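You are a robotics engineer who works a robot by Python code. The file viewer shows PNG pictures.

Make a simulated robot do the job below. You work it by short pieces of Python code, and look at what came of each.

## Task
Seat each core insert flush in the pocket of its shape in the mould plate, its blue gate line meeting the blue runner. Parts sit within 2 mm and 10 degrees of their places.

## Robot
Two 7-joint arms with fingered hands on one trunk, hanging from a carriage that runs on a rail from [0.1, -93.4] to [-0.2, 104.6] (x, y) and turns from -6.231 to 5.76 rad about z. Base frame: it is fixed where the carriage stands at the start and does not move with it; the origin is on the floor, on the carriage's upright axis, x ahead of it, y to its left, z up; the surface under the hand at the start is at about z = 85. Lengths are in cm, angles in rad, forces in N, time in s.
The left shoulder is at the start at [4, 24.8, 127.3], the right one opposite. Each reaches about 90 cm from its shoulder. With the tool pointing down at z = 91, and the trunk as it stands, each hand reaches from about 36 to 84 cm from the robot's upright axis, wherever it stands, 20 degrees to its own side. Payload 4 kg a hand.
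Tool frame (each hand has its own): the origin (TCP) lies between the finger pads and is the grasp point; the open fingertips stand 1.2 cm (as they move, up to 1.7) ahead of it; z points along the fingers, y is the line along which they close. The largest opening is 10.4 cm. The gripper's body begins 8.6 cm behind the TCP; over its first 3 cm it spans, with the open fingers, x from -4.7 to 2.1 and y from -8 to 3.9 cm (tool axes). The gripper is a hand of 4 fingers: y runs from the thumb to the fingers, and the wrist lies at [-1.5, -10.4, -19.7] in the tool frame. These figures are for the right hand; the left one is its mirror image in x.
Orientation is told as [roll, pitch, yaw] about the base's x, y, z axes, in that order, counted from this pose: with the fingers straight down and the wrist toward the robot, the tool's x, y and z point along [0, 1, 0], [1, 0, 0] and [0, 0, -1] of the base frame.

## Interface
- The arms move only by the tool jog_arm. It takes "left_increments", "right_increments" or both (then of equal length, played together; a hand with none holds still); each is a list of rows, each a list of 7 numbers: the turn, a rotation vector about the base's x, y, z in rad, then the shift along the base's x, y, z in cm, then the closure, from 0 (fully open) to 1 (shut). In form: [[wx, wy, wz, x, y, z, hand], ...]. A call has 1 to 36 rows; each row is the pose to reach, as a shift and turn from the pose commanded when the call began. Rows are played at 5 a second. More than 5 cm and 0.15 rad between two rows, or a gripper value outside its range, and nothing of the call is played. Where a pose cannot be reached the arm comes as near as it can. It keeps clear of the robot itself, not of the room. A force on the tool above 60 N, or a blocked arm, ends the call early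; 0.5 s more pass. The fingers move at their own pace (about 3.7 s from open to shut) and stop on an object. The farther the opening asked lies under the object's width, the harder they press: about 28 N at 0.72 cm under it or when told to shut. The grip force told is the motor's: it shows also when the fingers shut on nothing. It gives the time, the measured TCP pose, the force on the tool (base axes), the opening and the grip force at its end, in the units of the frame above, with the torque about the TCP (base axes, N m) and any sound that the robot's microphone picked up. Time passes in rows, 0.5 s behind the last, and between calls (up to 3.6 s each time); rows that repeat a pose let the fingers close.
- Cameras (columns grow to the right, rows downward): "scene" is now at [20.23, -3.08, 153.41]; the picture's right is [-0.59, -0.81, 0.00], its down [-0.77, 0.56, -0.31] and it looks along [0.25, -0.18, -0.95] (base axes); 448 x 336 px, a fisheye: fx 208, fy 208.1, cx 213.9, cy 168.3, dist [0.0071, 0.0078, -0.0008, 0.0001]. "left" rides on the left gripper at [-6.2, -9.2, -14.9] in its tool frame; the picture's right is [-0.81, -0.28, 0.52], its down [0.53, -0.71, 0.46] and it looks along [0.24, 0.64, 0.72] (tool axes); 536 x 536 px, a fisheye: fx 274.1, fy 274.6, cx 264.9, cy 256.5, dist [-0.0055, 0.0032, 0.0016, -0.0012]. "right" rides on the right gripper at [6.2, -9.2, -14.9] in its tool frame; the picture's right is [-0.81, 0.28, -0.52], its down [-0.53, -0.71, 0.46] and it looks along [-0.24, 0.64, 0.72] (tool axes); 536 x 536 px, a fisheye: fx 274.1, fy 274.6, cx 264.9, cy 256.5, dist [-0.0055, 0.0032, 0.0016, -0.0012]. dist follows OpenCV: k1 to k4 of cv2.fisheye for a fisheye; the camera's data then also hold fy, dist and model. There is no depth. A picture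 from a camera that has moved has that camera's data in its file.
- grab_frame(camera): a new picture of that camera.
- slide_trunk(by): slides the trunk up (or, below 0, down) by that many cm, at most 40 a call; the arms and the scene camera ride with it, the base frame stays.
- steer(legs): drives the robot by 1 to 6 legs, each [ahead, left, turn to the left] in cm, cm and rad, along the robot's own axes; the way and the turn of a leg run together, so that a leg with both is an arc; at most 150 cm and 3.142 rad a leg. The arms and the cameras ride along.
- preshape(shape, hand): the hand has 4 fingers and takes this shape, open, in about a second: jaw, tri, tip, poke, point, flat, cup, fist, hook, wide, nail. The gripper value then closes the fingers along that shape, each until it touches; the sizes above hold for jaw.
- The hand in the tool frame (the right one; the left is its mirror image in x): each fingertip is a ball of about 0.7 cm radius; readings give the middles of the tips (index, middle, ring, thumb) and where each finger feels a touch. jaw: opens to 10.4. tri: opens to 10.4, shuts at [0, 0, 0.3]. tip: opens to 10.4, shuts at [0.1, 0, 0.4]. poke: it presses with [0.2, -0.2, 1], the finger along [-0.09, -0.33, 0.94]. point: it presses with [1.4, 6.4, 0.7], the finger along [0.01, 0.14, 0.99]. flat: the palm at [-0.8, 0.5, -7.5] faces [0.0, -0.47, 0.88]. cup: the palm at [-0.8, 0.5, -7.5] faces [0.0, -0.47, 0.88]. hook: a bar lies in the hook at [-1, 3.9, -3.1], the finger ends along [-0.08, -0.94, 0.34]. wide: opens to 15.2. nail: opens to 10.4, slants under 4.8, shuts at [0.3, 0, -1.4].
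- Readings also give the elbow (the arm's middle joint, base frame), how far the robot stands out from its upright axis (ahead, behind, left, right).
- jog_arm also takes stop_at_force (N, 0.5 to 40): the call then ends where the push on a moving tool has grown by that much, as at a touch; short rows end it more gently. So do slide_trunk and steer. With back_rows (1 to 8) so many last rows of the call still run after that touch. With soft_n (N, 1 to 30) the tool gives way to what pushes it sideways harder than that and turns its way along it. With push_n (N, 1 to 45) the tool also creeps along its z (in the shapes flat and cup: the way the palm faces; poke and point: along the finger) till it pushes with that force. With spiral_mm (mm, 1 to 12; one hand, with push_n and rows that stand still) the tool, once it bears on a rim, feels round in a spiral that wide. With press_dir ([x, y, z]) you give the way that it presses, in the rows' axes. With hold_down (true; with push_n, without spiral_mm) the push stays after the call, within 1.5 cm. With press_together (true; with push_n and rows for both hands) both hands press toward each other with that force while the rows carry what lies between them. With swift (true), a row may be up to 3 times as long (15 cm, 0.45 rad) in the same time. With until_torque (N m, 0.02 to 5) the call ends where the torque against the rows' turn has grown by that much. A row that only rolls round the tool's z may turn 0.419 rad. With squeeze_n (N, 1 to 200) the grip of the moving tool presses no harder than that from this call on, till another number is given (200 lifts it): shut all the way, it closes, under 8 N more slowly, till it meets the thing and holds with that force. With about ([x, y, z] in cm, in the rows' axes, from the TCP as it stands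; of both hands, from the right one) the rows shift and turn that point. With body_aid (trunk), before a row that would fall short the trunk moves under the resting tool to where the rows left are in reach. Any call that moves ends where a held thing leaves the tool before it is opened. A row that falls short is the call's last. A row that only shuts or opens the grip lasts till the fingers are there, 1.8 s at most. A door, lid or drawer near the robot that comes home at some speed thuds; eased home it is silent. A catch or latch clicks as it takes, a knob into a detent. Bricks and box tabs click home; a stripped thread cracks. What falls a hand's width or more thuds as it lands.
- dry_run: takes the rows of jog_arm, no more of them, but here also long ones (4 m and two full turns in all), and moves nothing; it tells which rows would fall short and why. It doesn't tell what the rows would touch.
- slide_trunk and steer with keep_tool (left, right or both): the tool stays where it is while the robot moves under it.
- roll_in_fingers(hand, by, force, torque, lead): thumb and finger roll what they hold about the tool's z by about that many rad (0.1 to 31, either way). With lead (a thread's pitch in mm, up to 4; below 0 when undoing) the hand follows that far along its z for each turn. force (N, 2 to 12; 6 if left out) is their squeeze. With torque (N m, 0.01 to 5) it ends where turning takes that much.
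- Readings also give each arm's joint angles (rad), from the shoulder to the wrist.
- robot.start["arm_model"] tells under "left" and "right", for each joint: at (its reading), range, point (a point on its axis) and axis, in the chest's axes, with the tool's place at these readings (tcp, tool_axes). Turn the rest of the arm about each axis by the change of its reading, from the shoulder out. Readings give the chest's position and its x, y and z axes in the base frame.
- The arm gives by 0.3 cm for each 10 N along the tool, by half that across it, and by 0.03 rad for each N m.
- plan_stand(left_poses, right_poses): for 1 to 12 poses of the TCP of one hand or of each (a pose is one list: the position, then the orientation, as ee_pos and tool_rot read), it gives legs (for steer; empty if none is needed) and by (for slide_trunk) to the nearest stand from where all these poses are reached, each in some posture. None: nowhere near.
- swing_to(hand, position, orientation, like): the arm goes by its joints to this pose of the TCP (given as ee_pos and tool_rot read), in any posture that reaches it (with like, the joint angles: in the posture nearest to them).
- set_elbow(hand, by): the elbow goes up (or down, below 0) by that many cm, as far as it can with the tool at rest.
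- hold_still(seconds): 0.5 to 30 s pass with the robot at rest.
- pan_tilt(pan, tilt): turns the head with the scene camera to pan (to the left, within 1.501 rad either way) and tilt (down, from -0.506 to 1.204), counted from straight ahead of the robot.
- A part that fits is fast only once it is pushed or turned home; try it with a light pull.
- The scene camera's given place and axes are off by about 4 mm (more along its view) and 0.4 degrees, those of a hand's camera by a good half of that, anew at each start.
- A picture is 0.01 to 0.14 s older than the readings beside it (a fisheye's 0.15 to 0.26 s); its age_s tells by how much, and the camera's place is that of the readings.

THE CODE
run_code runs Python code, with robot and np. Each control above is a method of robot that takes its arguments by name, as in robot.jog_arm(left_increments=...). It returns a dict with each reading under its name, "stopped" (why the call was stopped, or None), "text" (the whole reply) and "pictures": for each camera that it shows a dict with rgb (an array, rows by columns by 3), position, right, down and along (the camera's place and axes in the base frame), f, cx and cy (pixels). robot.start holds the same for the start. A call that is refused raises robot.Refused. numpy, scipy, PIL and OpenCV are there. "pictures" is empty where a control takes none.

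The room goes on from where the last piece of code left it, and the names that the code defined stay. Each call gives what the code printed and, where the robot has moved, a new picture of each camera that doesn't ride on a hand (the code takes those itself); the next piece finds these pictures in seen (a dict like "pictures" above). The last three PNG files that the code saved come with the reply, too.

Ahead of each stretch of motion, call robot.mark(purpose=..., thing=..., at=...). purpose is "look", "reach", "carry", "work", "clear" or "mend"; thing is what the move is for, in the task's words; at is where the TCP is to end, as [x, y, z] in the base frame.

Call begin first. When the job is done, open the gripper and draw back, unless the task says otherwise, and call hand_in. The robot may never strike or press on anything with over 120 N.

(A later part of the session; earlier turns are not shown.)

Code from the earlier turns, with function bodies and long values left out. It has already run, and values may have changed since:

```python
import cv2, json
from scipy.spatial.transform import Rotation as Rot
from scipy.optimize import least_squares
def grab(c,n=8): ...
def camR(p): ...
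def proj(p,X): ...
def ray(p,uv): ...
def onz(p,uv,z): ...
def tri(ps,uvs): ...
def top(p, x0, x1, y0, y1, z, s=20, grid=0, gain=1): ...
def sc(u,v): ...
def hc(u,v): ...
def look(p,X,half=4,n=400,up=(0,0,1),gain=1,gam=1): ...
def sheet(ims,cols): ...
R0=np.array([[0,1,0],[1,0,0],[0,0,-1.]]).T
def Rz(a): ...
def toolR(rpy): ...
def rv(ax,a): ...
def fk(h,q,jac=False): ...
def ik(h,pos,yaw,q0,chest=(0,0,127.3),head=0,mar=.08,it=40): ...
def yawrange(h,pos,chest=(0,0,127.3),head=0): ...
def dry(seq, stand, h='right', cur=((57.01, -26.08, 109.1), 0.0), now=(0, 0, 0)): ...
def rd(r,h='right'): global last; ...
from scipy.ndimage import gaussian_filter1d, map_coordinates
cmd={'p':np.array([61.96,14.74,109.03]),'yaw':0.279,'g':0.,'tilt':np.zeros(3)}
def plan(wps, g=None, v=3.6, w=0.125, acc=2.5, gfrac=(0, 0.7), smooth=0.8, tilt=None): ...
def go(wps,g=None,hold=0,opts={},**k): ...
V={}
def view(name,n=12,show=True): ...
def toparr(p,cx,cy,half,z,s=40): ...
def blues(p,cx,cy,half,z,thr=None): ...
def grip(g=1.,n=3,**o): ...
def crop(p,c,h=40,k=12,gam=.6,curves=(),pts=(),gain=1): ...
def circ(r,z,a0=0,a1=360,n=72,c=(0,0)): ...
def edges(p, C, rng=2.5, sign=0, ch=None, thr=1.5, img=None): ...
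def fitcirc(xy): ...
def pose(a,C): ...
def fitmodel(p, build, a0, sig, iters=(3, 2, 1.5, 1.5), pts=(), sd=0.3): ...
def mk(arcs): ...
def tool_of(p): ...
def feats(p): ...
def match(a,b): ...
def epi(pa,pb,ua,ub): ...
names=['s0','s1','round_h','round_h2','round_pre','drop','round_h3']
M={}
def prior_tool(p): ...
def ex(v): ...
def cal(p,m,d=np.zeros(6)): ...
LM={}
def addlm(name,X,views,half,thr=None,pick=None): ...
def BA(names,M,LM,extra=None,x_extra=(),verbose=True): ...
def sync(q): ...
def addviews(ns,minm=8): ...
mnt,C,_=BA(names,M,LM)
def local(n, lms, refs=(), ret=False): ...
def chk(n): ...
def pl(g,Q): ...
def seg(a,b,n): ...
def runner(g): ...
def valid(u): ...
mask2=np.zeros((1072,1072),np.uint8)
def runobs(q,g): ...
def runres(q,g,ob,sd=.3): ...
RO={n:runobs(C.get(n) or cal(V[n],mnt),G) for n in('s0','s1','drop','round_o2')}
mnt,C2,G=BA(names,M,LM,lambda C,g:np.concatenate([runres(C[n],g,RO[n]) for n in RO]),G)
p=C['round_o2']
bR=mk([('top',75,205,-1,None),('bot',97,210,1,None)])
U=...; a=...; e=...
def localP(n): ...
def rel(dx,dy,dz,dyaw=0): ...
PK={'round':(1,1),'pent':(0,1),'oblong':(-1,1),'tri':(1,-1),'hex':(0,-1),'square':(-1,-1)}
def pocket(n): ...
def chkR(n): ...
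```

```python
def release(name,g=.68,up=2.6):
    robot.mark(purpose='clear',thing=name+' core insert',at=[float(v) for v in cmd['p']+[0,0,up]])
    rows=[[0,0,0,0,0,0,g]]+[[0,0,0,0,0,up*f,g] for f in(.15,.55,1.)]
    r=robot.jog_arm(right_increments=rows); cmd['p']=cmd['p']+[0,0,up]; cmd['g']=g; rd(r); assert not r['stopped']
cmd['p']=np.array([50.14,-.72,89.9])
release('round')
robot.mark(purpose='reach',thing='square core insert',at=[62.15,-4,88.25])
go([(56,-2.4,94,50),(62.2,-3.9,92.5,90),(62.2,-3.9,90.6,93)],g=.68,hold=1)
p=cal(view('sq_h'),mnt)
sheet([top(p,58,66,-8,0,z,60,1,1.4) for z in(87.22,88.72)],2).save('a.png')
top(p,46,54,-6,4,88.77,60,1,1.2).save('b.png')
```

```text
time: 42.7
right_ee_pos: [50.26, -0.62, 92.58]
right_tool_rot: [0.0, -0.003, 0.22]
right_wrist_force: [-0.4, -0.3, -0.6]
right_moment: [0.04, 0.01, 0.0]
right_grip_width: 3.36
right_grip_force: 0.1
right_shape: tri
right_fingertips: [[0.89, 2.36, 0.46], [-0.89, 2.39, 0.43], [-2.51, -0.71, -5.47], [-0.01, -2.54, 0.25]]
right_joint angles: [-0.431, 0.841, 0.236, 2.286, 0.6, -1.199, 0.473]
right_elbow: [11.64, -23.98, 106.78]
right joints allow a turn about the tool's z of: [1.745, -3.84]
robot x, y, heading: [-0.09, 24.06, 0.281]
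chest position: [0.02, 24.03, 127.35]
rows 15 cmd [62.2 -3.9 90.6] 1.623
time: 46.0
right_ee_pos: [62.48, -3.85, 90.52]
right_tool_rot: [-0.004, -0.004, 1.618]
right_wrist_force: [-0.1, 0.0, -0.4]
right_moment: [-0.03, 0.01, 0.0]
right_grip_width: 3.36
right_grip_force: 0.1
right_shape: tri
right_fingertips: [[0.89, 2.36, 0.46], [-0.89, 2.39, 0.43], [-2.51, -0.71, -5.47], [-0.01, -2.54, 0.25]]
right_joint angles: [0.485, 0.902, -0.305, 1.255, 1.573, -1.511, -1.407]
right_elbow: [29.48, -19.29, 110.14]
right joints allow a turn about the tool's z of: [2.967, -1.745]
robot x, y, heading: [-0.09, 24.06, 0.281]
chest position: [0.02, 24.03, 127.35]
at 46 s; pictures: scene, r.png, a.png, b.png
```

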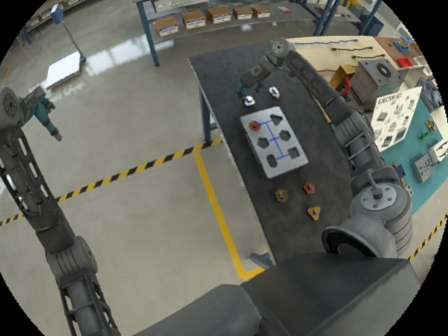

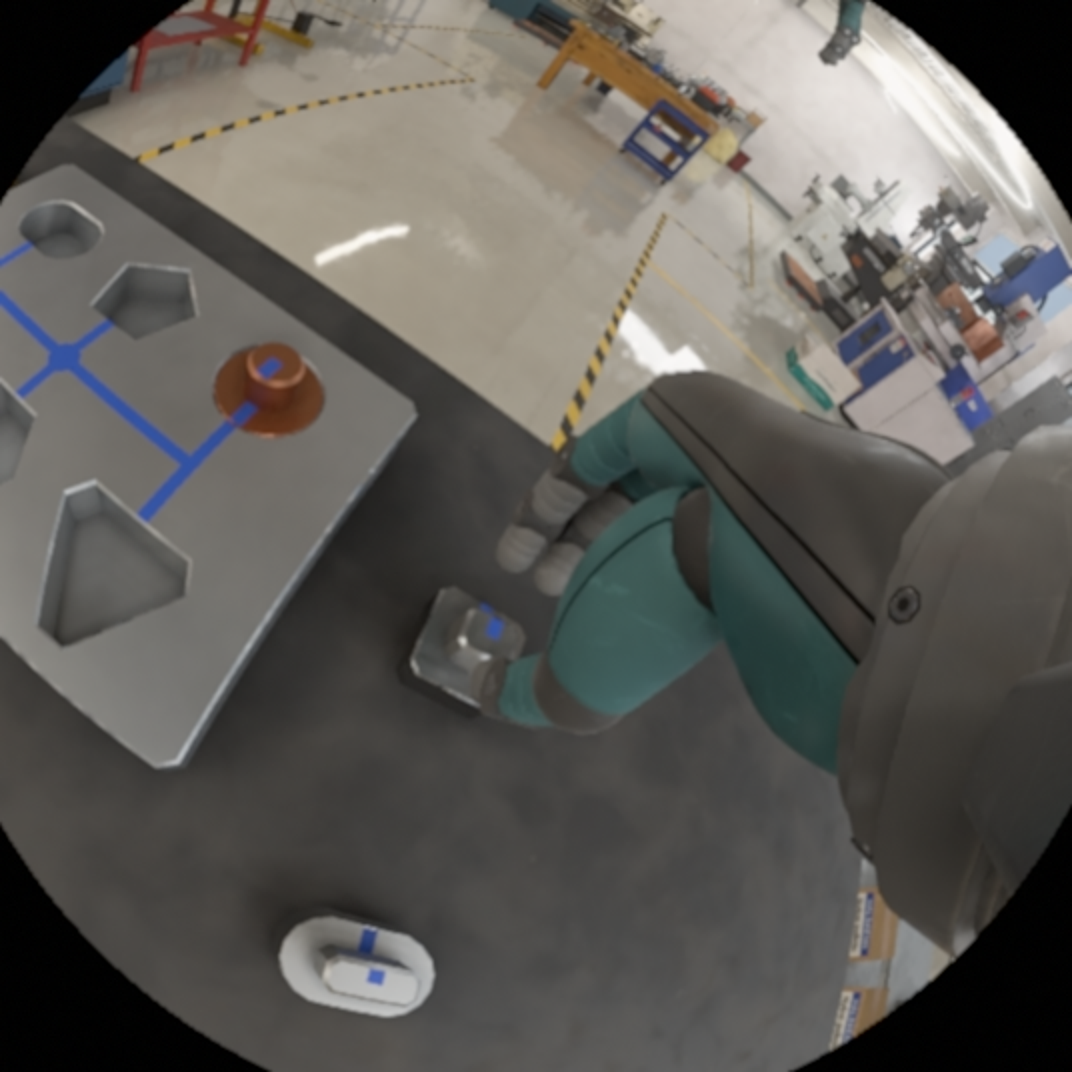

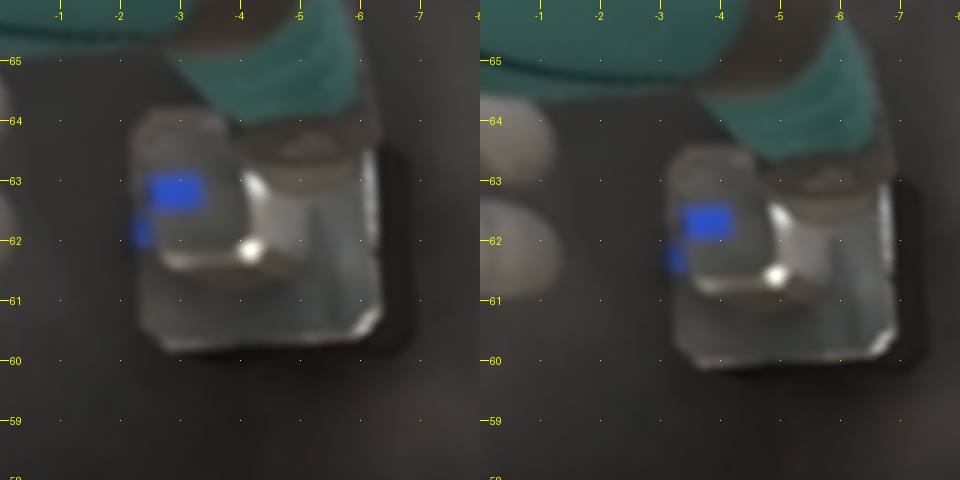

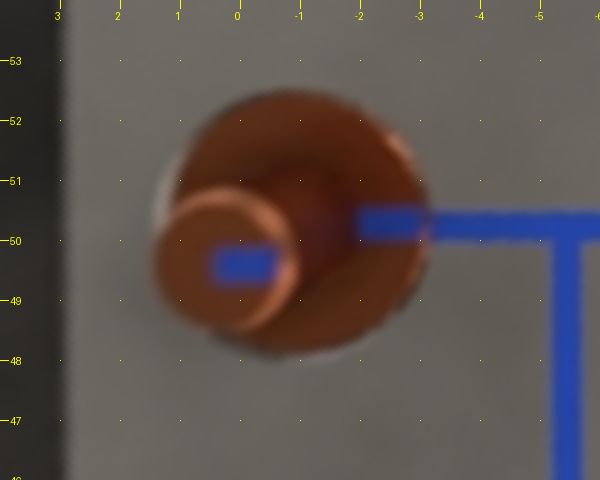

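```python
addviews(['sq_h'])
addlm('sqk2',(62.3,-3.9,88.73),['sq_h'],.6); addlm('obk',(63.3,-16.4,88.73),['sq_h'],.7)
RO['sq_h']=runobs(localP('sq_h'),G)
mnt,C2,G=BA(names,M,LM,lambda C,g:np.concatenate([runres(C[n],g,RO[n]) for n in RO]),G); C.update(C2)
print(G,[(runres(C[n],G,RO[n]).std()*.3).round(2) for n in RO])
def side(ang,ap,z,t0,t1,n=None):
    n=n or max(4,int(abs(t1-t0)/.14)); t=np.linspace(t0,t1,n); c,s=np.cos(np.radians(ang)),np.sin(np.radians(ang))
    return np.c_[ap*c-t*s,ap*s+t*c,np.full(n,z)]
def mkP(sides):
    # a[6:9]= apothem top, apothem bottom, height; gate along local +x
    def build(a): return [(pose(a,side(ang,a[6] if k=='top' else a[7],0 if k=='top' else -a[8],t0,t1)),sg,ch) for k,ang,t0,t1,sg,ch in sides]
    return build
ims=[]
for n,sd_ in [('drop',[('top',k,-1.4,1.4,-1,None) for k in(0,90,180,270)]),('round_h3',[('top',k,-1.4,1.4,-1,None) for k in(90,180,270)]+[('bot',180,-1.4,1.4,0,None)]),('sq_h',[('top',0,-1.4,1.4,-1,None),('top',90,-1.4,1.4,-1,None),('top',180,-1.4,.9,-1,None),('top',270,.5,1.4,-1,None),('bot',180,-1.4,.9,1,None),('bot',90,-1.4,1.4,1,None)])]:
    p=C[n]; bS=mkP(sd_); a,s,U,e=fitmodel(p,bS,[62.15,-4.05,87.2,0,0,np.radians(93),2.03,2.0,1.76],[1,1,.001,.001,.001,.2,.2,.1,.02]); print(n,a.round(3),np.degrees(a[5]).round(2),e)
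    ims.append(crop(p,proj(p,a[:3]),42,7,gam=.6,gain=1.6,curves=[(c,'red') for c,_,_ in bS(a)],pts=U))
print(p['T'][0],p['T'][1].T@(a[:3]-p['T'][0]))
sheet(ims,3).save('a.png')
```

```text
sqk2 sq_h [62.12 -3.75 88.73] [0.48 0.7 ]
obk sq_h [ 63.09 -16.45  88.73] [0.42 0.43]
localP sq_h [-0.191  0.126  0.161  0.     0.001 -0.   ] 39 0.04 [62.23 -3.67 90.71]
mount [-0.0506  0.1697 -0.0075  0.0023 -0.0048 -0.0008] [0.0398 0.0417 0.1499 0.0008 0.0006 0.0011]
[[-0.048 -0.016 -0.076 -0.001  0.     0.001]
 [ 0.077 -0.037  0.054 -0.    -0.001  0.   ]
 [-0.026  0.028 -0.121  0.001  0.001  0.   ]
 [-0.003  0.088  0.049  0.001  0.     0.   ]
 [ 0.018  0.002  0.062 -0.    -0.    -0.   ]
 [-0.017 -0.016 -0.008 -0.001 -0.001 -0.   ]
 [-0.037 -0.055 -0.082  0.    -0.001  0.   ]
 [ 0.079 -0.018  0.078  0.    -0.    -0.001]
 [ 0.027 -0.025  0.021 -0.    -0.    -0.   ]
 [-0.002  0.004 -0.056 -0.     0.     0.   ]
 [-0.069  0.045  0.079 -0.     0.001 -0.001]]
sqk [62.79 -3.88 88.73] [np.float64(0.25), np.float64(0.22), np.float64(0.04), np.float64(0.1)]
obk [ 63.23 -16.29  88.72] [np.float64(0.23), np.float64(0.17), np.float64(0.07), np.float64(0.13), np.float64(0.06), np.float64(0.14), np.float64(0.11), np.float64(0.69)]
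sqk2 [62.26 -3.57 88.75] [np.float64(0.01), np.float64(0.15), np.float64(0.13), np.float64(0.17), np.float64(0.17)]
[42.93087116 -5.19920714 88.75952914  0.00224958  7.18240244] [np.float64(0.09), np.float64(0.07), np.float64(0.03), np.float64(0.06), np.float64(0.05)]
drop [62.173 -3.918 87.2    0.    -0.     1.612  2.023  2.     1.76 ] 92.35 0.22771227794403562
round_h3 [62.278 -4.067 87.2   -0.     0.     1.618  2.014  2.012  1.76 ] 92.72 0.23846961363506558
sq_h [62.216 -4.037 87.2   -0.    -0.     1.625  2.033  1.993  1.763] 93.09 0.20397914324671743
[62.34987723 -3.75431758 90.63016382] [ 0.15621729 -0.28725771  3.42882381]
at 46 s; pictures: a.png
```

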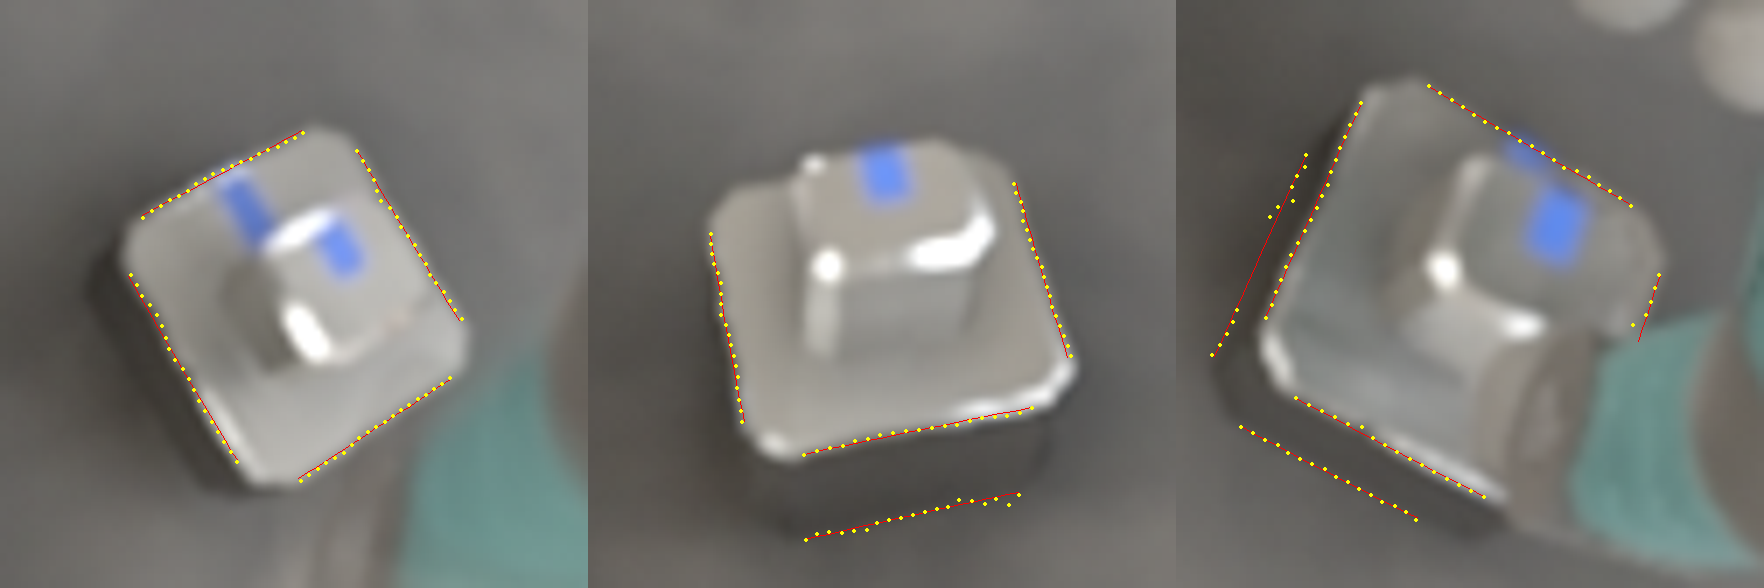

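```python
def descend_grip(d,g,dyaw=0,sq=7.5,gpre=None,n=5,tilt=None):
    rows,q,_=plan([rel(*d,dyaw)],g=gpre,v=.9,acc=2,gfrac=(.3,1),tilt=tilt); rows+=[rows[-1][:6]+[g]]*n
    r=robot.jog_arm(right_increments=rows,squeeze_n=sq,stop_at_force=6); rd(r); cmd['p']=q[:3].copy(); cmd['yaw']=q[3]; cmd['g']=g; assert not r['stopped']
sync(C['sq_h'])
descend_grip((-.06,-.23,-2.35),.885,gpre=.74)
view('sq_g'); p=localP('sq_g')
bS=mkP([('top',90,-1.4,1.4,-1,None),('top',180,-1.4,.0,-1,None),('bot',180,-1.4,.9,1,None),('bot',90,-1.4,1.4,1,None)])
a,s,U,e=fitmodel(p,bS,[62.24,-3.99,87.14,0,0,np.radians(92.7),2.03,2.0,1.76],[1,1,.001,.01,.01,.2,.001,.001,.001]); print(a.round(3),np.degrees(a[5]).round(2),e,p['T'][1].T@(a[:3]-p['T'][0]))
crop(p,proj(p,a[:3]),48,9,gam=.6,gain=1.6,curves=[(c,'red') for c,_,_ in bS(a)],pts=U).save('a.png')
```

```text
time: 49.1
right_ee_pos: [62.24, -4.0, 88.27]
right_tool_rot: [-0.005, -0.004, 1.616]
right_wrist_force: [0.2, -0.7, 0.7]
right_mean force: [0.3, -0.39, 0.24]
right_moment: [0.04, 0.03, 0.02]
right_grip_width: 1.69
right_grip_force: 7.4
right_shape: tri
right_fingertips: [[0.83, 1.38, 0.38], [-0.8, 1.32, 0.31], [-2.47, -0.59, -6.46], [0.02, -1.4, 0.19]]
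right_touch: [[0.72, 0.88, 0.38], [-0.8, 0.93, 0.37], -, [-0.02, -0.91, 0.23]]
right_joint angles: [0.468, 0.881, -0.312, 1.216, 1.56, -1.485, -1.449]
right_elbow: [29.14, -18.99, 109.15]
right joints allow a turn about the tool's z of: [5.061, -1.745]
robot x, y, heading: [-0.09, 24.06, 0.281]
chest position: [0.02, 24.02, 127.35]
localP sq_g [ 0.058  0.051 -0.022  0.    -0.    -0.   ] 38 0.04 [62.26 -3.94 88.21]
[62.259 -4.011 87.14  -0.001  0.009  1.621  2.03   2.     1.76 ] 92.86 0.21739849302246095 [ 0.00623258 -0.07640085  1.07321498]
at 49 s; pictures: scene, r.png, a.png
```

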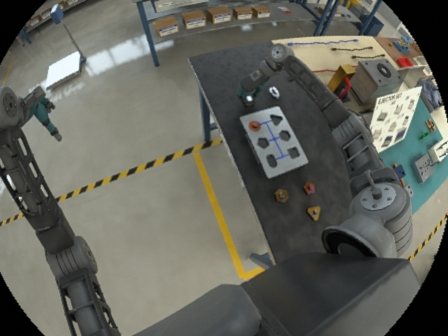

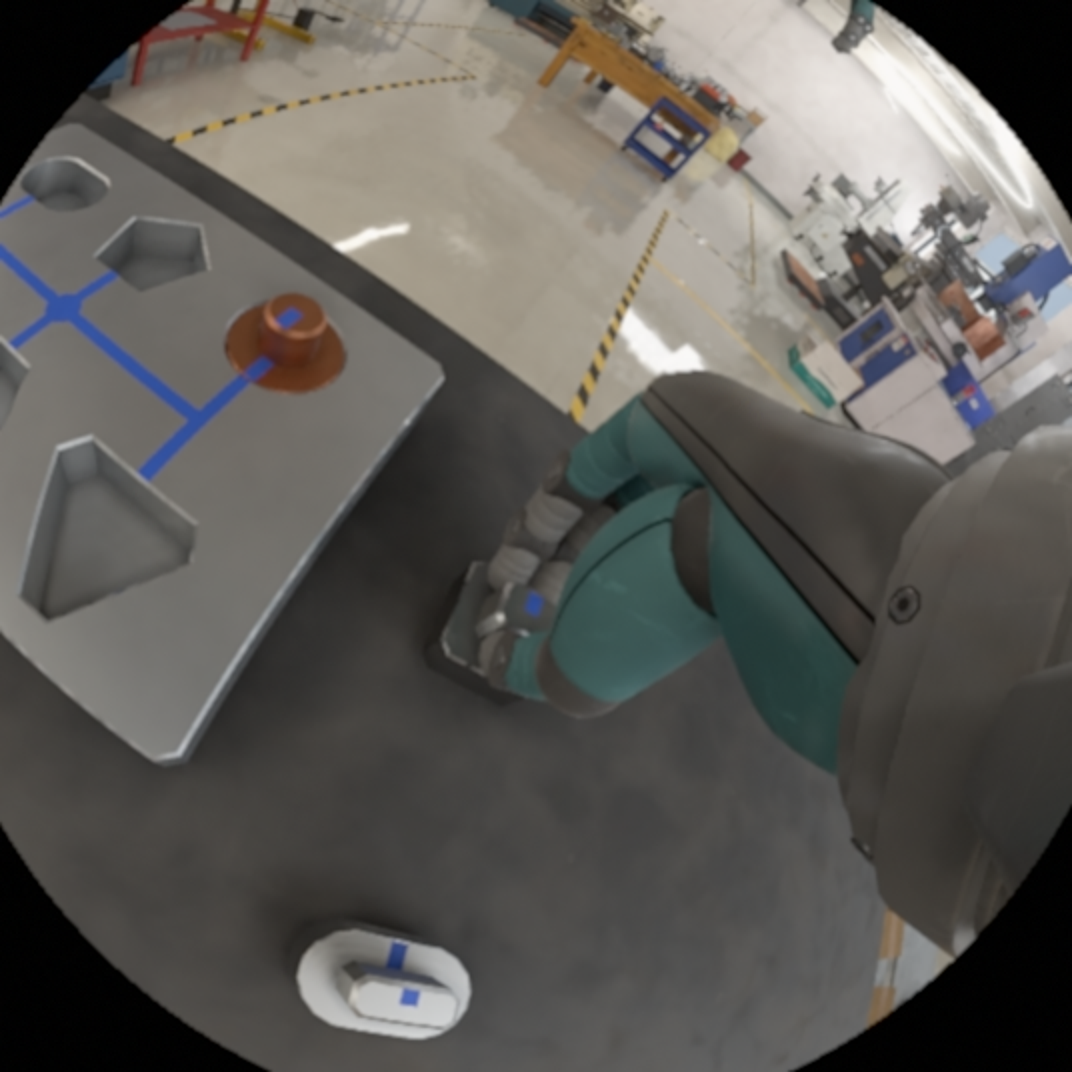

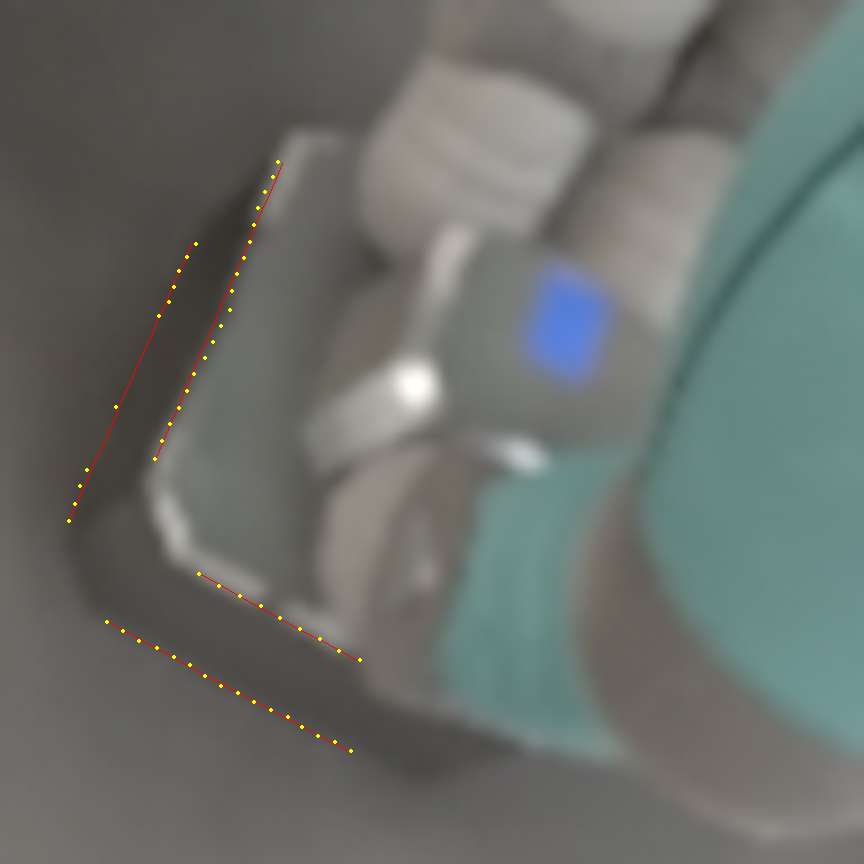

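```python
def inhand(p,a):
    t,R=p['T']; yaw=Rot.from_matrix(R@R0.T).as_euler('xyz')[2]; return R.T@(a[:3]-t),(a[5]-yaw+np.pi)%(2*np.pi)-np.pi
def over(name,ih):
    gate=G[3]+(np.pi/2 if PK[name][1]<0 else -np.pi/2); yaw=gate-ih[1]; t=pocket(name)-Rz(yaw)@R0@ih[0]; return t,yaw
def chkP(n,name,build,dims,ih,outline=None,iters=(3,2,1.5,1.5),gain=1.2,st=.04):
    if n not in V: view(n,show=True)
    p=localP(n); t,R=p['T']; yaw=Rot.from_matrix(R@R0.T).as_euler('xyz')[2]
    a,s,U,e=fitmodel(p,build,[*(t+R@ih[0]),0,0,yaw+ih[1],*dims],[.2,.2,.03,st,st,.05]+[.001]*len(dims),iters=iters)
    gate=G[3]+(np.pi/2 if PK[name][1]<0 else -np.pi/2); da=np.degrees((gate-a[5]+np.pi)%(2*np.pi)-np.pi); d=pocket(name)-pose(a,[0,0,-2])
    print(a.round(3),s[:6].round(3),'inhand',inhand(p,a),round(e,2),'\nto go',d.round(3),round(da,2))
    cv=[(c,'red') for c,_,_ in build(a)]
    if outline is not None: cv.append((pose([*pocket(name),0,0,gate],outline),'cyan'))
    crop(p,proj(p,a[:3])+[-8,6],52,9,gam=.7,gain=gain,curves=cv,pts=U).save('a.png'); return d,da,a
def poly(aps):
    aps=sorted(aps); o=[]
    for (a1,d1),(a2,d2) in zip(aps,aps[1:]+aps[:1]):
        A=np.radians([a1,a2]); o.append([*np.linalg.solve(np.c_[np.cos(A),np.sin(A)],[d1,d2]),0])
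    return np.array(o+o[:1])
ih=inhand(p,a); t,yw=over('square',ih); print(ih,t,yw)
sync(p)
robot.mark(purpose='carry',thing='square core insert',at=[float(v) for v in t])
go([rel(-.2,0,5.6),(55,-6,95.3,92),(38,-9.4,94.6,np.degrees(yw)),(t[0],t[1],93.8,np.degrees(yw)),(t[0],t[1],92.8,np.degrees(yw))],v=2.5,acc=3.5,hold=1,tilt=[.004,.003,0])
SQ=poly([(k*90,2.06) for k in range(4)]+[(45+k*90,2.67) for k in range(4)])
d,da,a=chkP('sq_o','square',bS,[2.03,2.0,1.76],ih,SQ)
```

```text
(array([ 0.00623258, -0.07640085,  1.07321498]), np.float64(0.004177680870754319)) [35.76521485 -9.73896422 89.83274412] 1.5688682292315577
STOPPED stopped in row 14 (right hand): the held thing left the tool; the commanded pose is now the measured one
rows 19 cmd [40.31 -9.16 94.47] 1.578
time: 52.2
right_ee_pos: [40.31, -9.16, 94.47]
right_tool_rot: [-0.002, -0.007, 1.578]
right_wrist_force: [0.7, 0.3, 0.3]
right_moment: [-0.01, 0.0, 0.01]
right_grip_width: 0.83
right_grip_force: 0.0
right_shape: tri
right_fingertips: [[0.88, 1.19, 0.42], [-0.85, 1.34, 0.38], [-2.43, -0.7, -5.53], [0.01, -1.28, 0.37]]
right_joint angles: [-0.731, 0.88, 0.717, 2.075, 1.695, -1.497, -1.278]
right_elbow: [7.35, -27.01, 111.54]
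right joints allow a turn about the tool's z of: [1.396, -2.443]
robot x, y, heading: [-0.09, 24.06, 0.281]
chest position: [-0.01, 24.03, 127.31]
stopped in row 14 (right hand): the held thing left the tool; the commanded pose is now the measured one
localP sq_o [-0.001  0.274  0.173  0.001  0.    -0.   ] 5 0.01 [40.24 -8.97 94.65]
[40.306 -9.044 93.574  0.034 -0.045  1.627  2.03   2.     1.76 ] [0.02  0.019 0.03  0.014 0.03  0.021] inhand (array([-0.05964377, -0.08574662,  1.07377183]), np.float64(0.049771856223426614)) 0.36 
to go [-4.637 -0.839 -2.818] -3.12
at 52 s; pictures: scene, r.png, a.png
```

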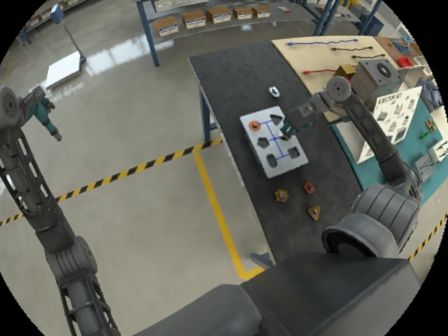

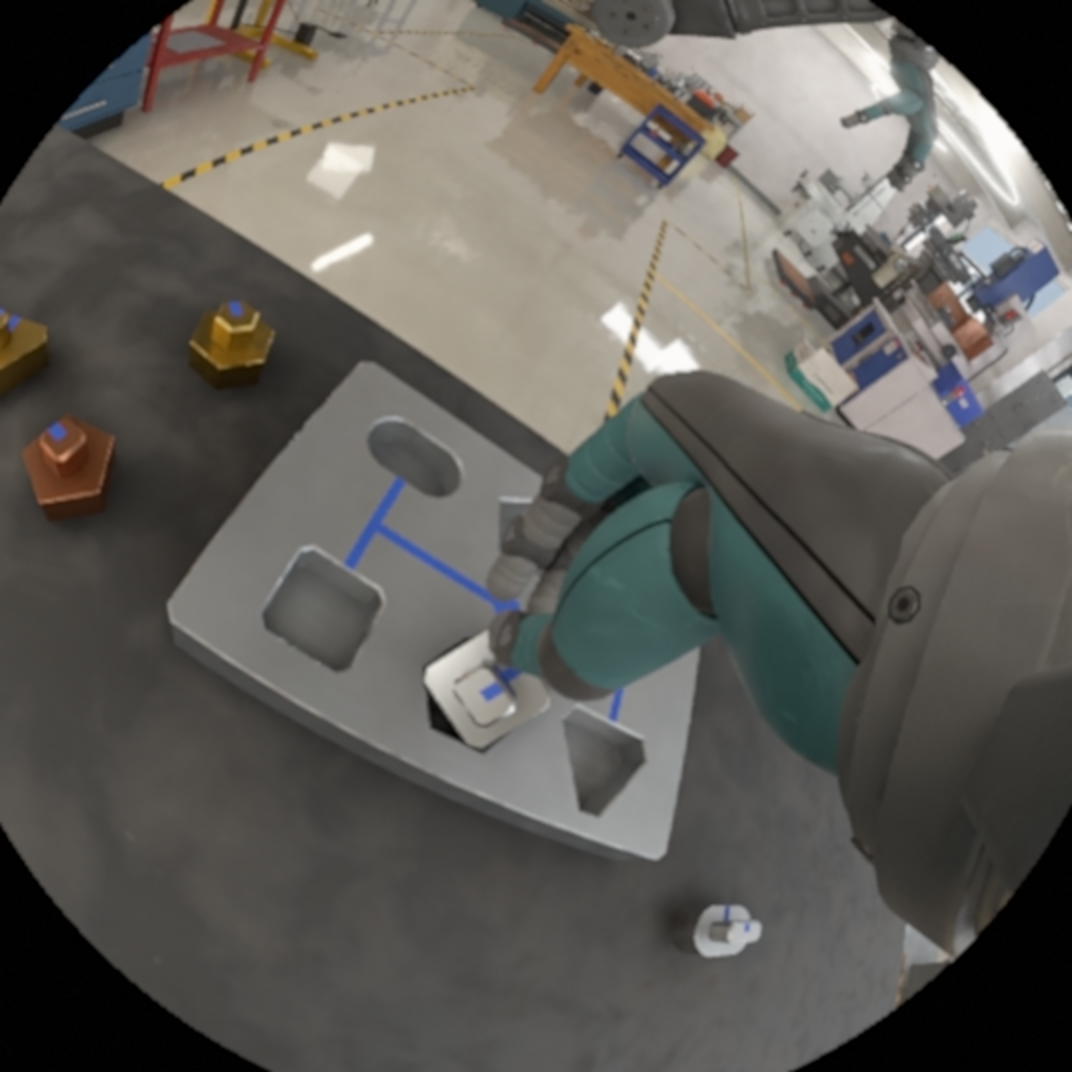

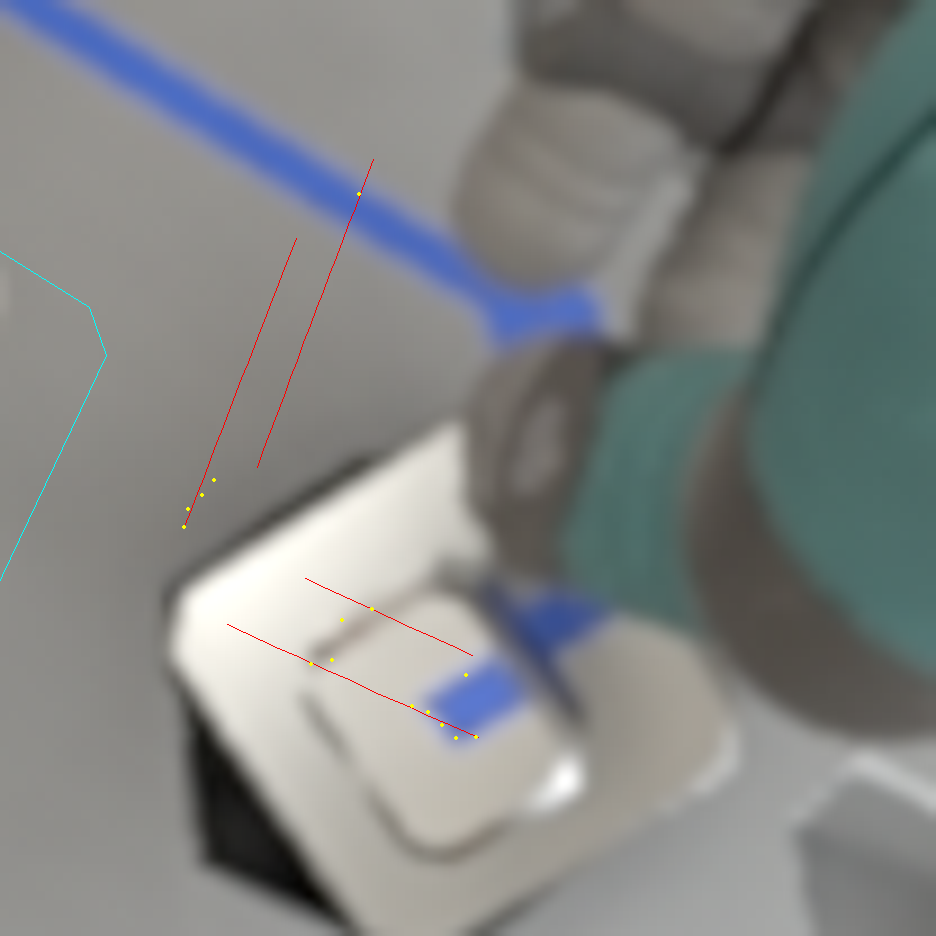

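```python
robot.mark(purpose='mend',thing='square core insert',at=[43,-10,91.5])
r=robot.preshape(shape='tip',hand='right'); rd(r); cmd['g']=0.
view('sq_drop'); p=localP('sq_drop'); S5=grab('scene',8)
sheet([look(p,(43,-9.8,90),4.5,650,gam=.8),look(S5,(43,-9.8,90),4.5,650,gam=.8)],2).save('a.png')
sheet([look(p,X,3.6,450,gam=.6,gain=1.3) for X in[(24,.7,87.3),(22.7,-10.3,87.3),(14.2,-8.2,87.3)]]+[top(p,x-3.75,x+3.75,y-3.75,y+3.75,88.72,60,1,1.8) for x,y in[(24,.7),(22.7,-10.3),(14.2,-8.2)]],3).save('b.png')
```

```text
time: 53.1
right_ee_pos: [40.34, -9.17, 94.47]
right_tool_rot: [-0.002, -0.006, 1.579]
right_wrist_force: [-0.6, -0.2, 0.7]
right_moment: [0.0, 0.02, 0.01]
right_grip_width: 9.45
right_grip_force: 0.0
right_shape: tip
right_fingertips: [[0.01, 5.44, 0.4], [-0.81, -0.38, -4.5], [-2.43, -0.7, -5.53], [0.09, -5.78, 0.22]]
right_joint angles: [-0.73, 0.88, 0.717, 2.075, 1.695, -1.497, -1.278]
right_elbow: [7.35, -27.01, 111.54]
robot x, y, heading: [-0.09, 24.06, 0.281]
chest position: [0.02, 24.03, 127.31]
localP sq_drop [ 0.05   0.07   0.048  0.    -0.    -0.   ] 15 0.04 [40.33 -9.18 94.52]
at 53 s; pictures: scene, r.png, a.png, b.png
```

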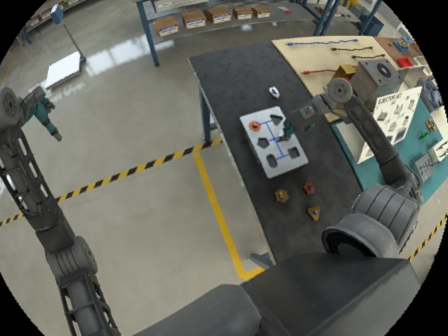

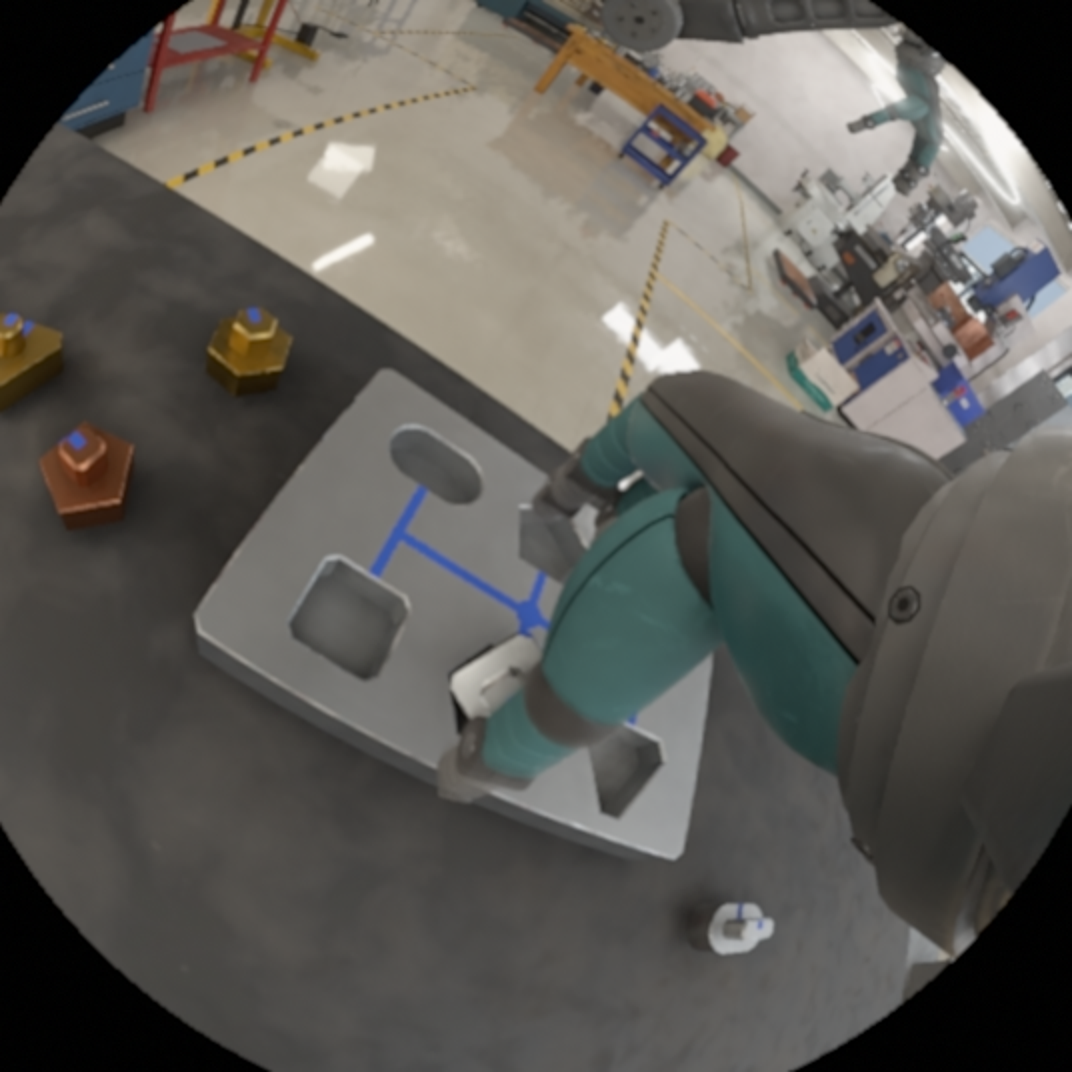

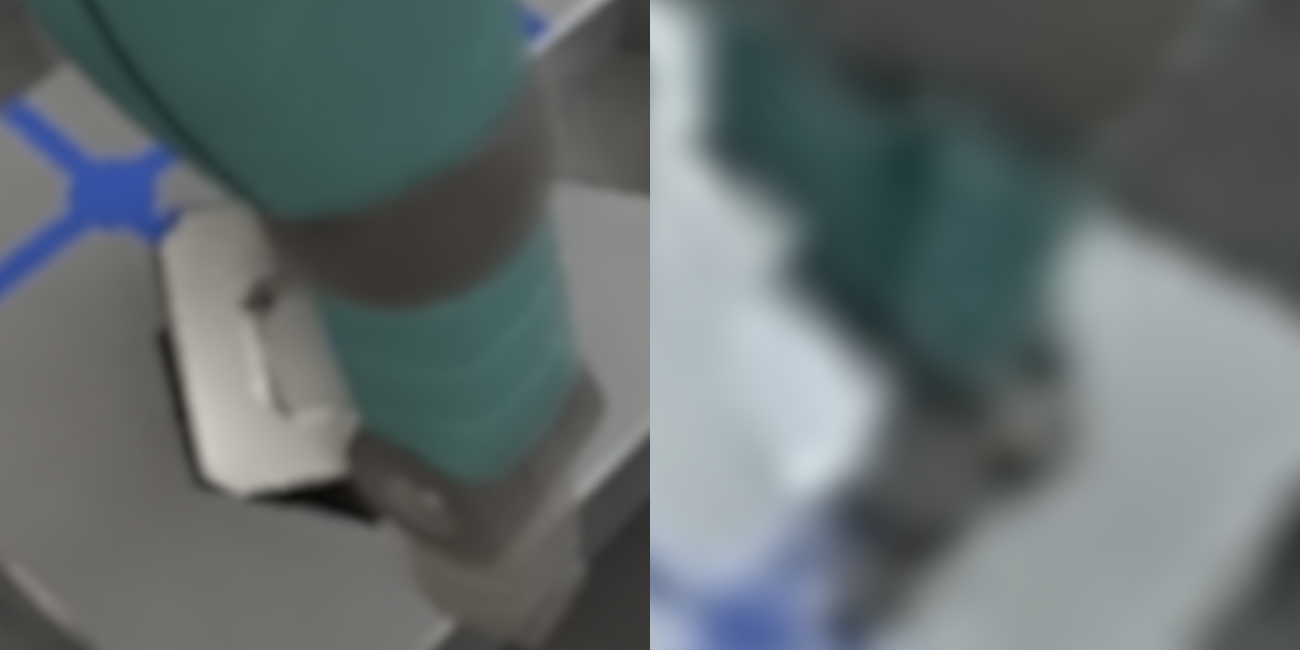

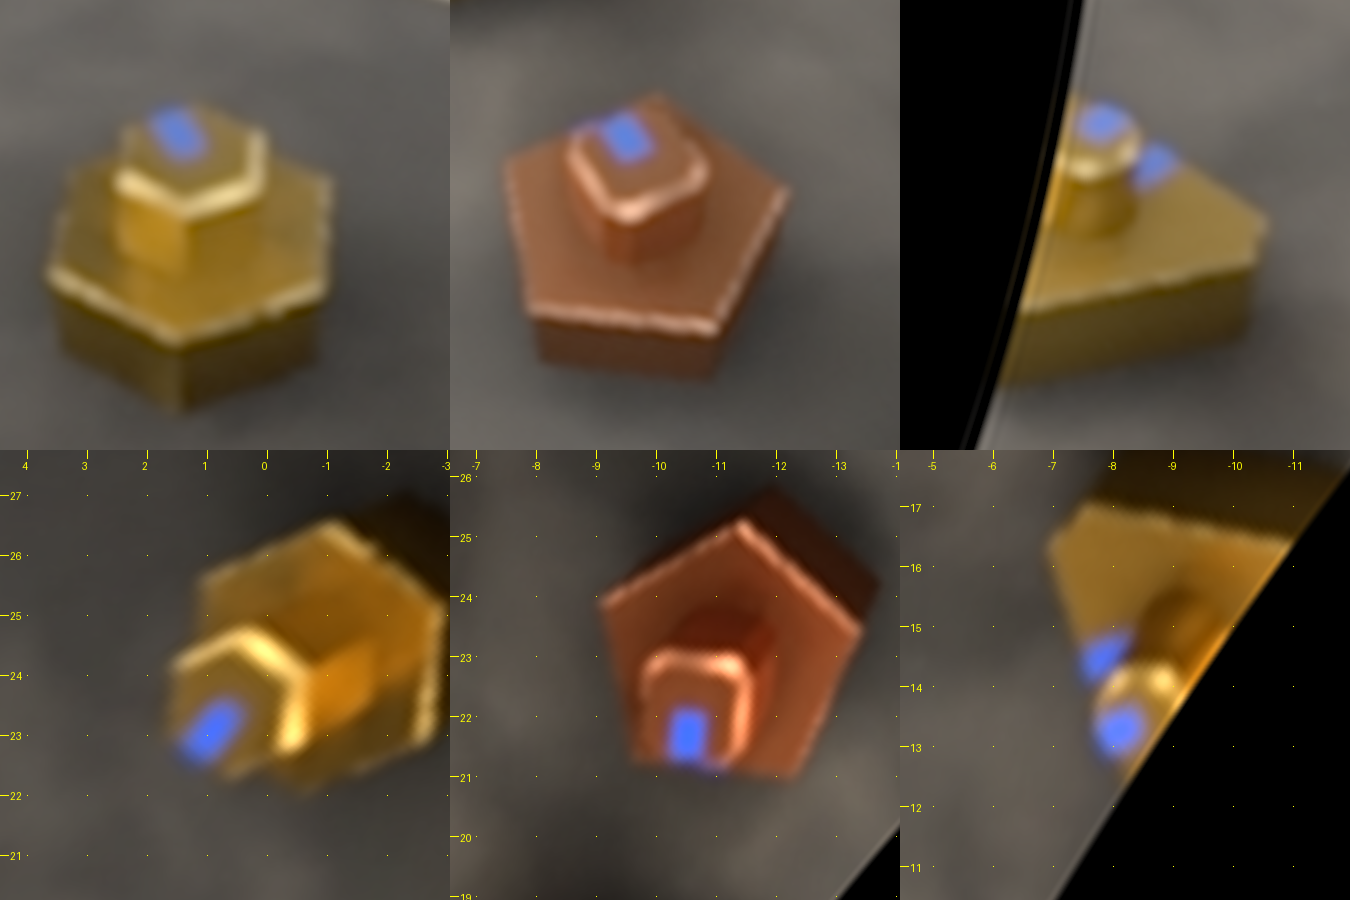

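```python
def localP(n,d0=None,sig=[.06,.06,.06,.001,.001,.001]):
    p=V[n]; d0=np.zeros(6) if d0 is None else np.array(d0,float); d=d0.copy()
    for k in range(3):
        ob=runobs(cal(p,mnt,d),G)
        f=least_squares(lambda d:np.r_[(d-d0)/sig,runres(cal(p,mnt,d),G,ob)],d,x_scale='jac'); d=f.x
    C[n]=cal(p,mnt,d); print('localP',n,d.round(3),len(f.fun)-6,(f.fun[6:].std()*.3).round(2),C[n]['T'][0].round(2)); return C[n]
q=localP('sq_o',[1.25,.25,.05,0,0,0],[.5,.3,.08,.002,.002,.004])
sheet([crop(q,np.array([243,345]),45,9,gam=.8),crop(C['sq_drop'],np.array([257,348]),45,9,gam=.8)],2).save('a.png')
sheet([top(x,33,48,-15,-3,G[2],50,1,1.1) for x in(q,C['sq_drop'])],2).save('b.png')
```

```text
localP sq_o [ 1.181  0.372  0.055  0.    -0.    -0.   ] 18 0.04 [41.43 -8.87 94.53]
at 53 s; pictures: a.png, b.png
```

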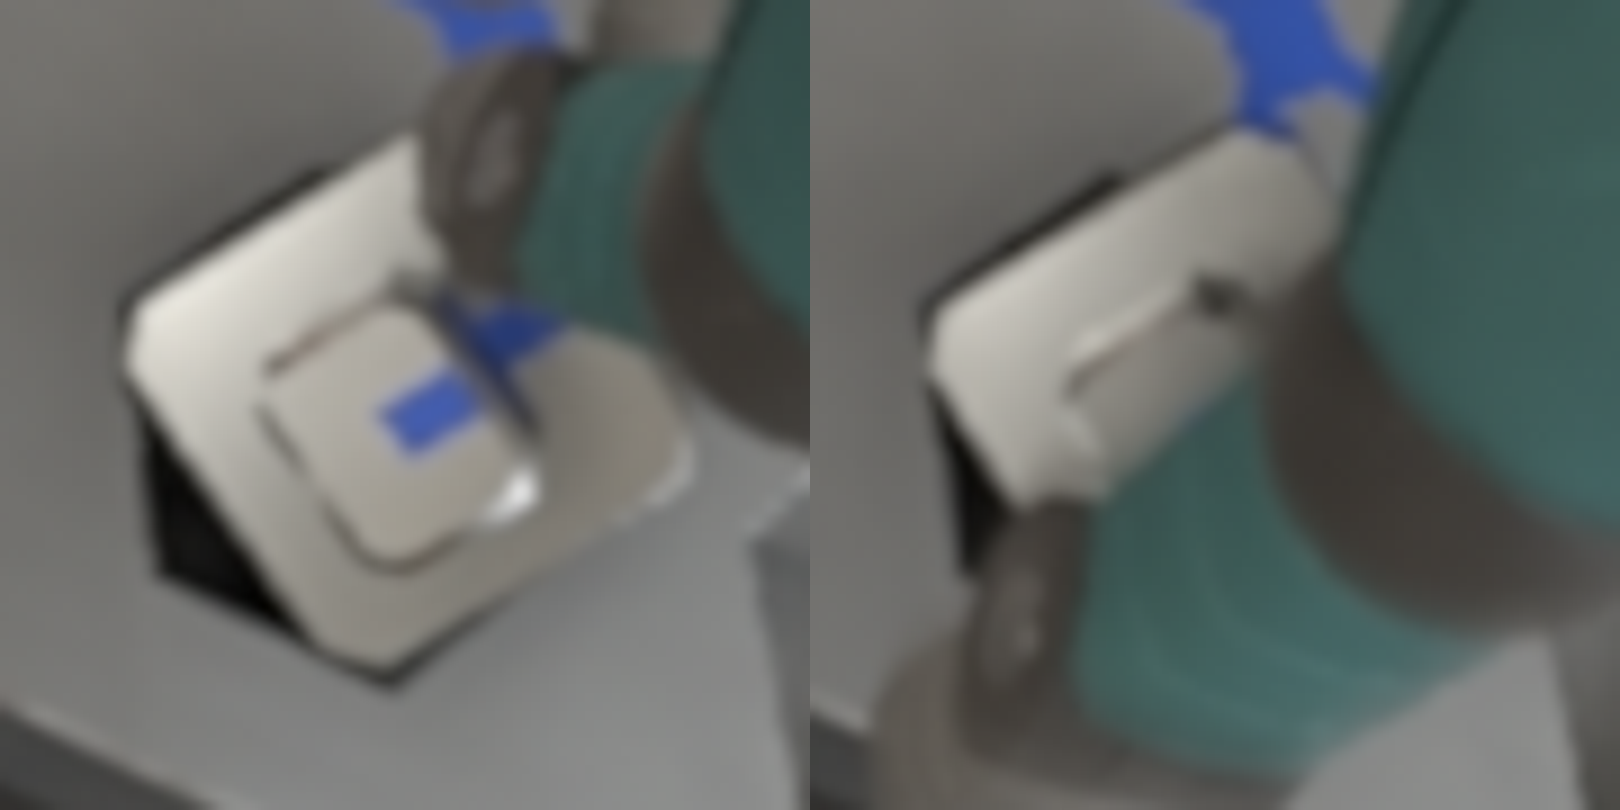

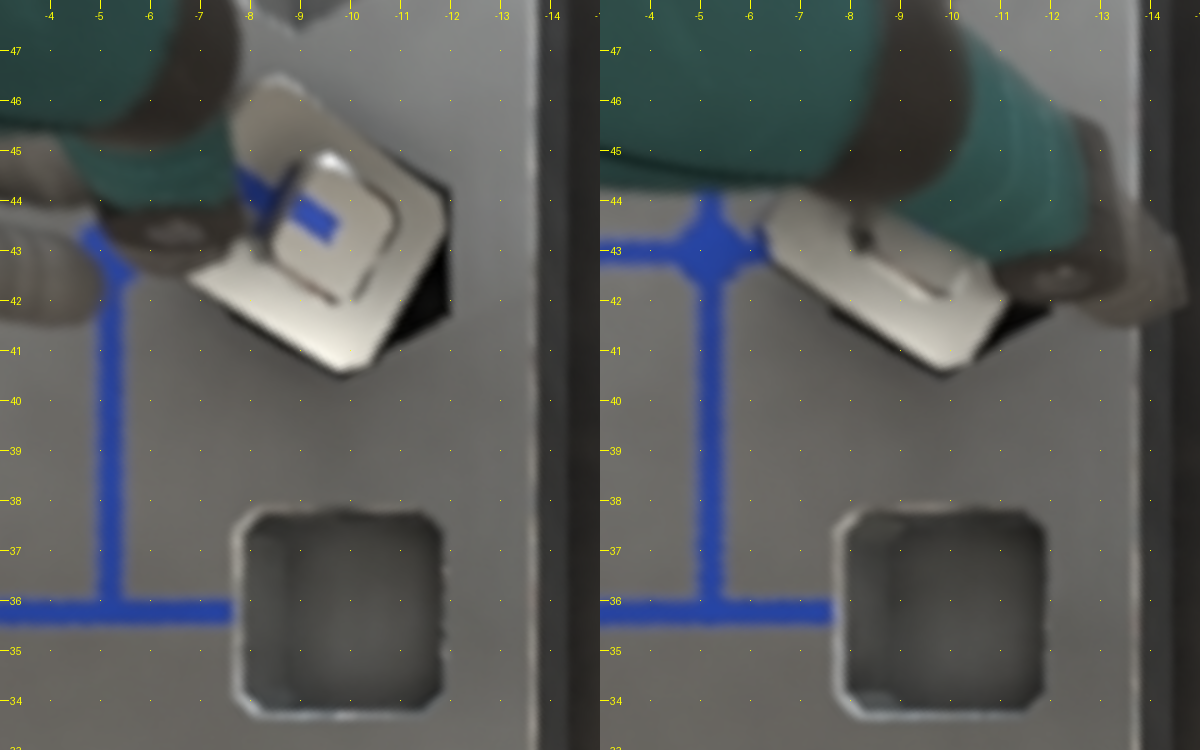

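```python
def cu(u,v,c=(243,345),h=45,k=9): return np.array([u,v])/k+np.array(c)-h-.5
# knob blue mark in the insert's own frame
km=np.r_[(Rz(-np.radians(92.7))@(np.array([62.26,-3.57,88.75])-[62.24,-3.99,87.14]))]; print(km)
pts=[([km[0],0,km[2]],cu(432,412)),([-1.72,2.03,0],cu(140,305)),([-2.03,1.72,0],cu(126,372)),([-2.03,-1.72,0],cu(322,648)),([-1.72,-2.03,0],cu(388,668)),([1.72,-2.03,0],cu(688,484)),([2.03,-1.72,0],cu(692,432))]
f=least_squares(lambda a:np.concatenate([proj(q,pose(a,np.array(X)))-u for X,u in pts]),[43,-10,89.5,.4,-.3,1.0]); a0=f.x; print(a0.round(3),f.fun.round(1))
bT=mkP([('top',90,-1.4,1.4,-1,None),('top',180,-1.4,1.4,-1,None),('top',270,-1.4,-.4,-1,None)])
a,s,U,e=fitmodel(q,bT,[*a0,2.03,2,1.76],[.3,.3,.5,.2,.2,.1,.001,.001,.001],pts=pts); print(a.round(3),s.round(3),e)
def frame(a): return (Rot.from_rotvec([a[3],a[4],0])*Rot.from_rotvec([0,0,a[5]])).as_matrix()
print(frame(a).round(3)); 
SQi=poly([(k*90,2.03) for k in range(4)]+[(45+k*90,2.65) for k in range(4)]); KS=poly([(0,.87),(180,.87),(90,1.17),(270,1.17)]+[(45+k*90,1.25) for k in range(4)])
print('bottom',pose(a,SQi+[0,0,-1.9]).round(2)); print('grasp',pose(a,[0,0,.75]))
cvs=[(pose(a,SQi),'red'),(pose(a,SQi+[0,0,-1.9]),'green'),(pose(a,KS+[0,0,1.55]),'yellow')]
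sheet([crop(q,np.array([243,345]),45,9,gam=.8,curves=cvs),crop(C['sq_drop'],np.array([257,348]),45,9,gam=.8,curves=cvs)],2).save('a.png'); aT=a.copy()
```

```text
[ 0.41859162 -0.03976251  1.61      ]
[43.175 -9.49  89.237  0.624 -0.337  1.045] [ 0.   0.1 -0.3  1.   0.3 -1.5  1.2  0.9 -1.1 -0.2 -0.4 -0.5  0.2  0.3]
[42.982 -9.676 89.641  0.613 -0.326  1.033  2.03   2.     1.76 ] [0.018 0.021 0.053 0.007 0.007 0.004 0.001 0.001 0.001] 0.2969836084878423
[[ 0.403 -0.864 -0.301]
 [ 0.655  0.502 -0.565]
 [ 0.639  0.031  0.769]]
bottom [[ 42.89  -6.41  89.53]
 [ 42.49  -6.46  89.34]
 [ 41.11  -8.71  87.15]
 [ 41.25  -9.07  86.94]
 [ 44.22 -10.8   86.83]
 [ 44.61 -10.75  87.02]
 [ 46.    -8.5   89.22]
 [ 45.86  -8.14  89.42]
 [ 42.89  -6.41  89.53]]
grasp [ 42.75597365 -10.09929301  90.21718659]
at 53 s; pictures: a.png
```

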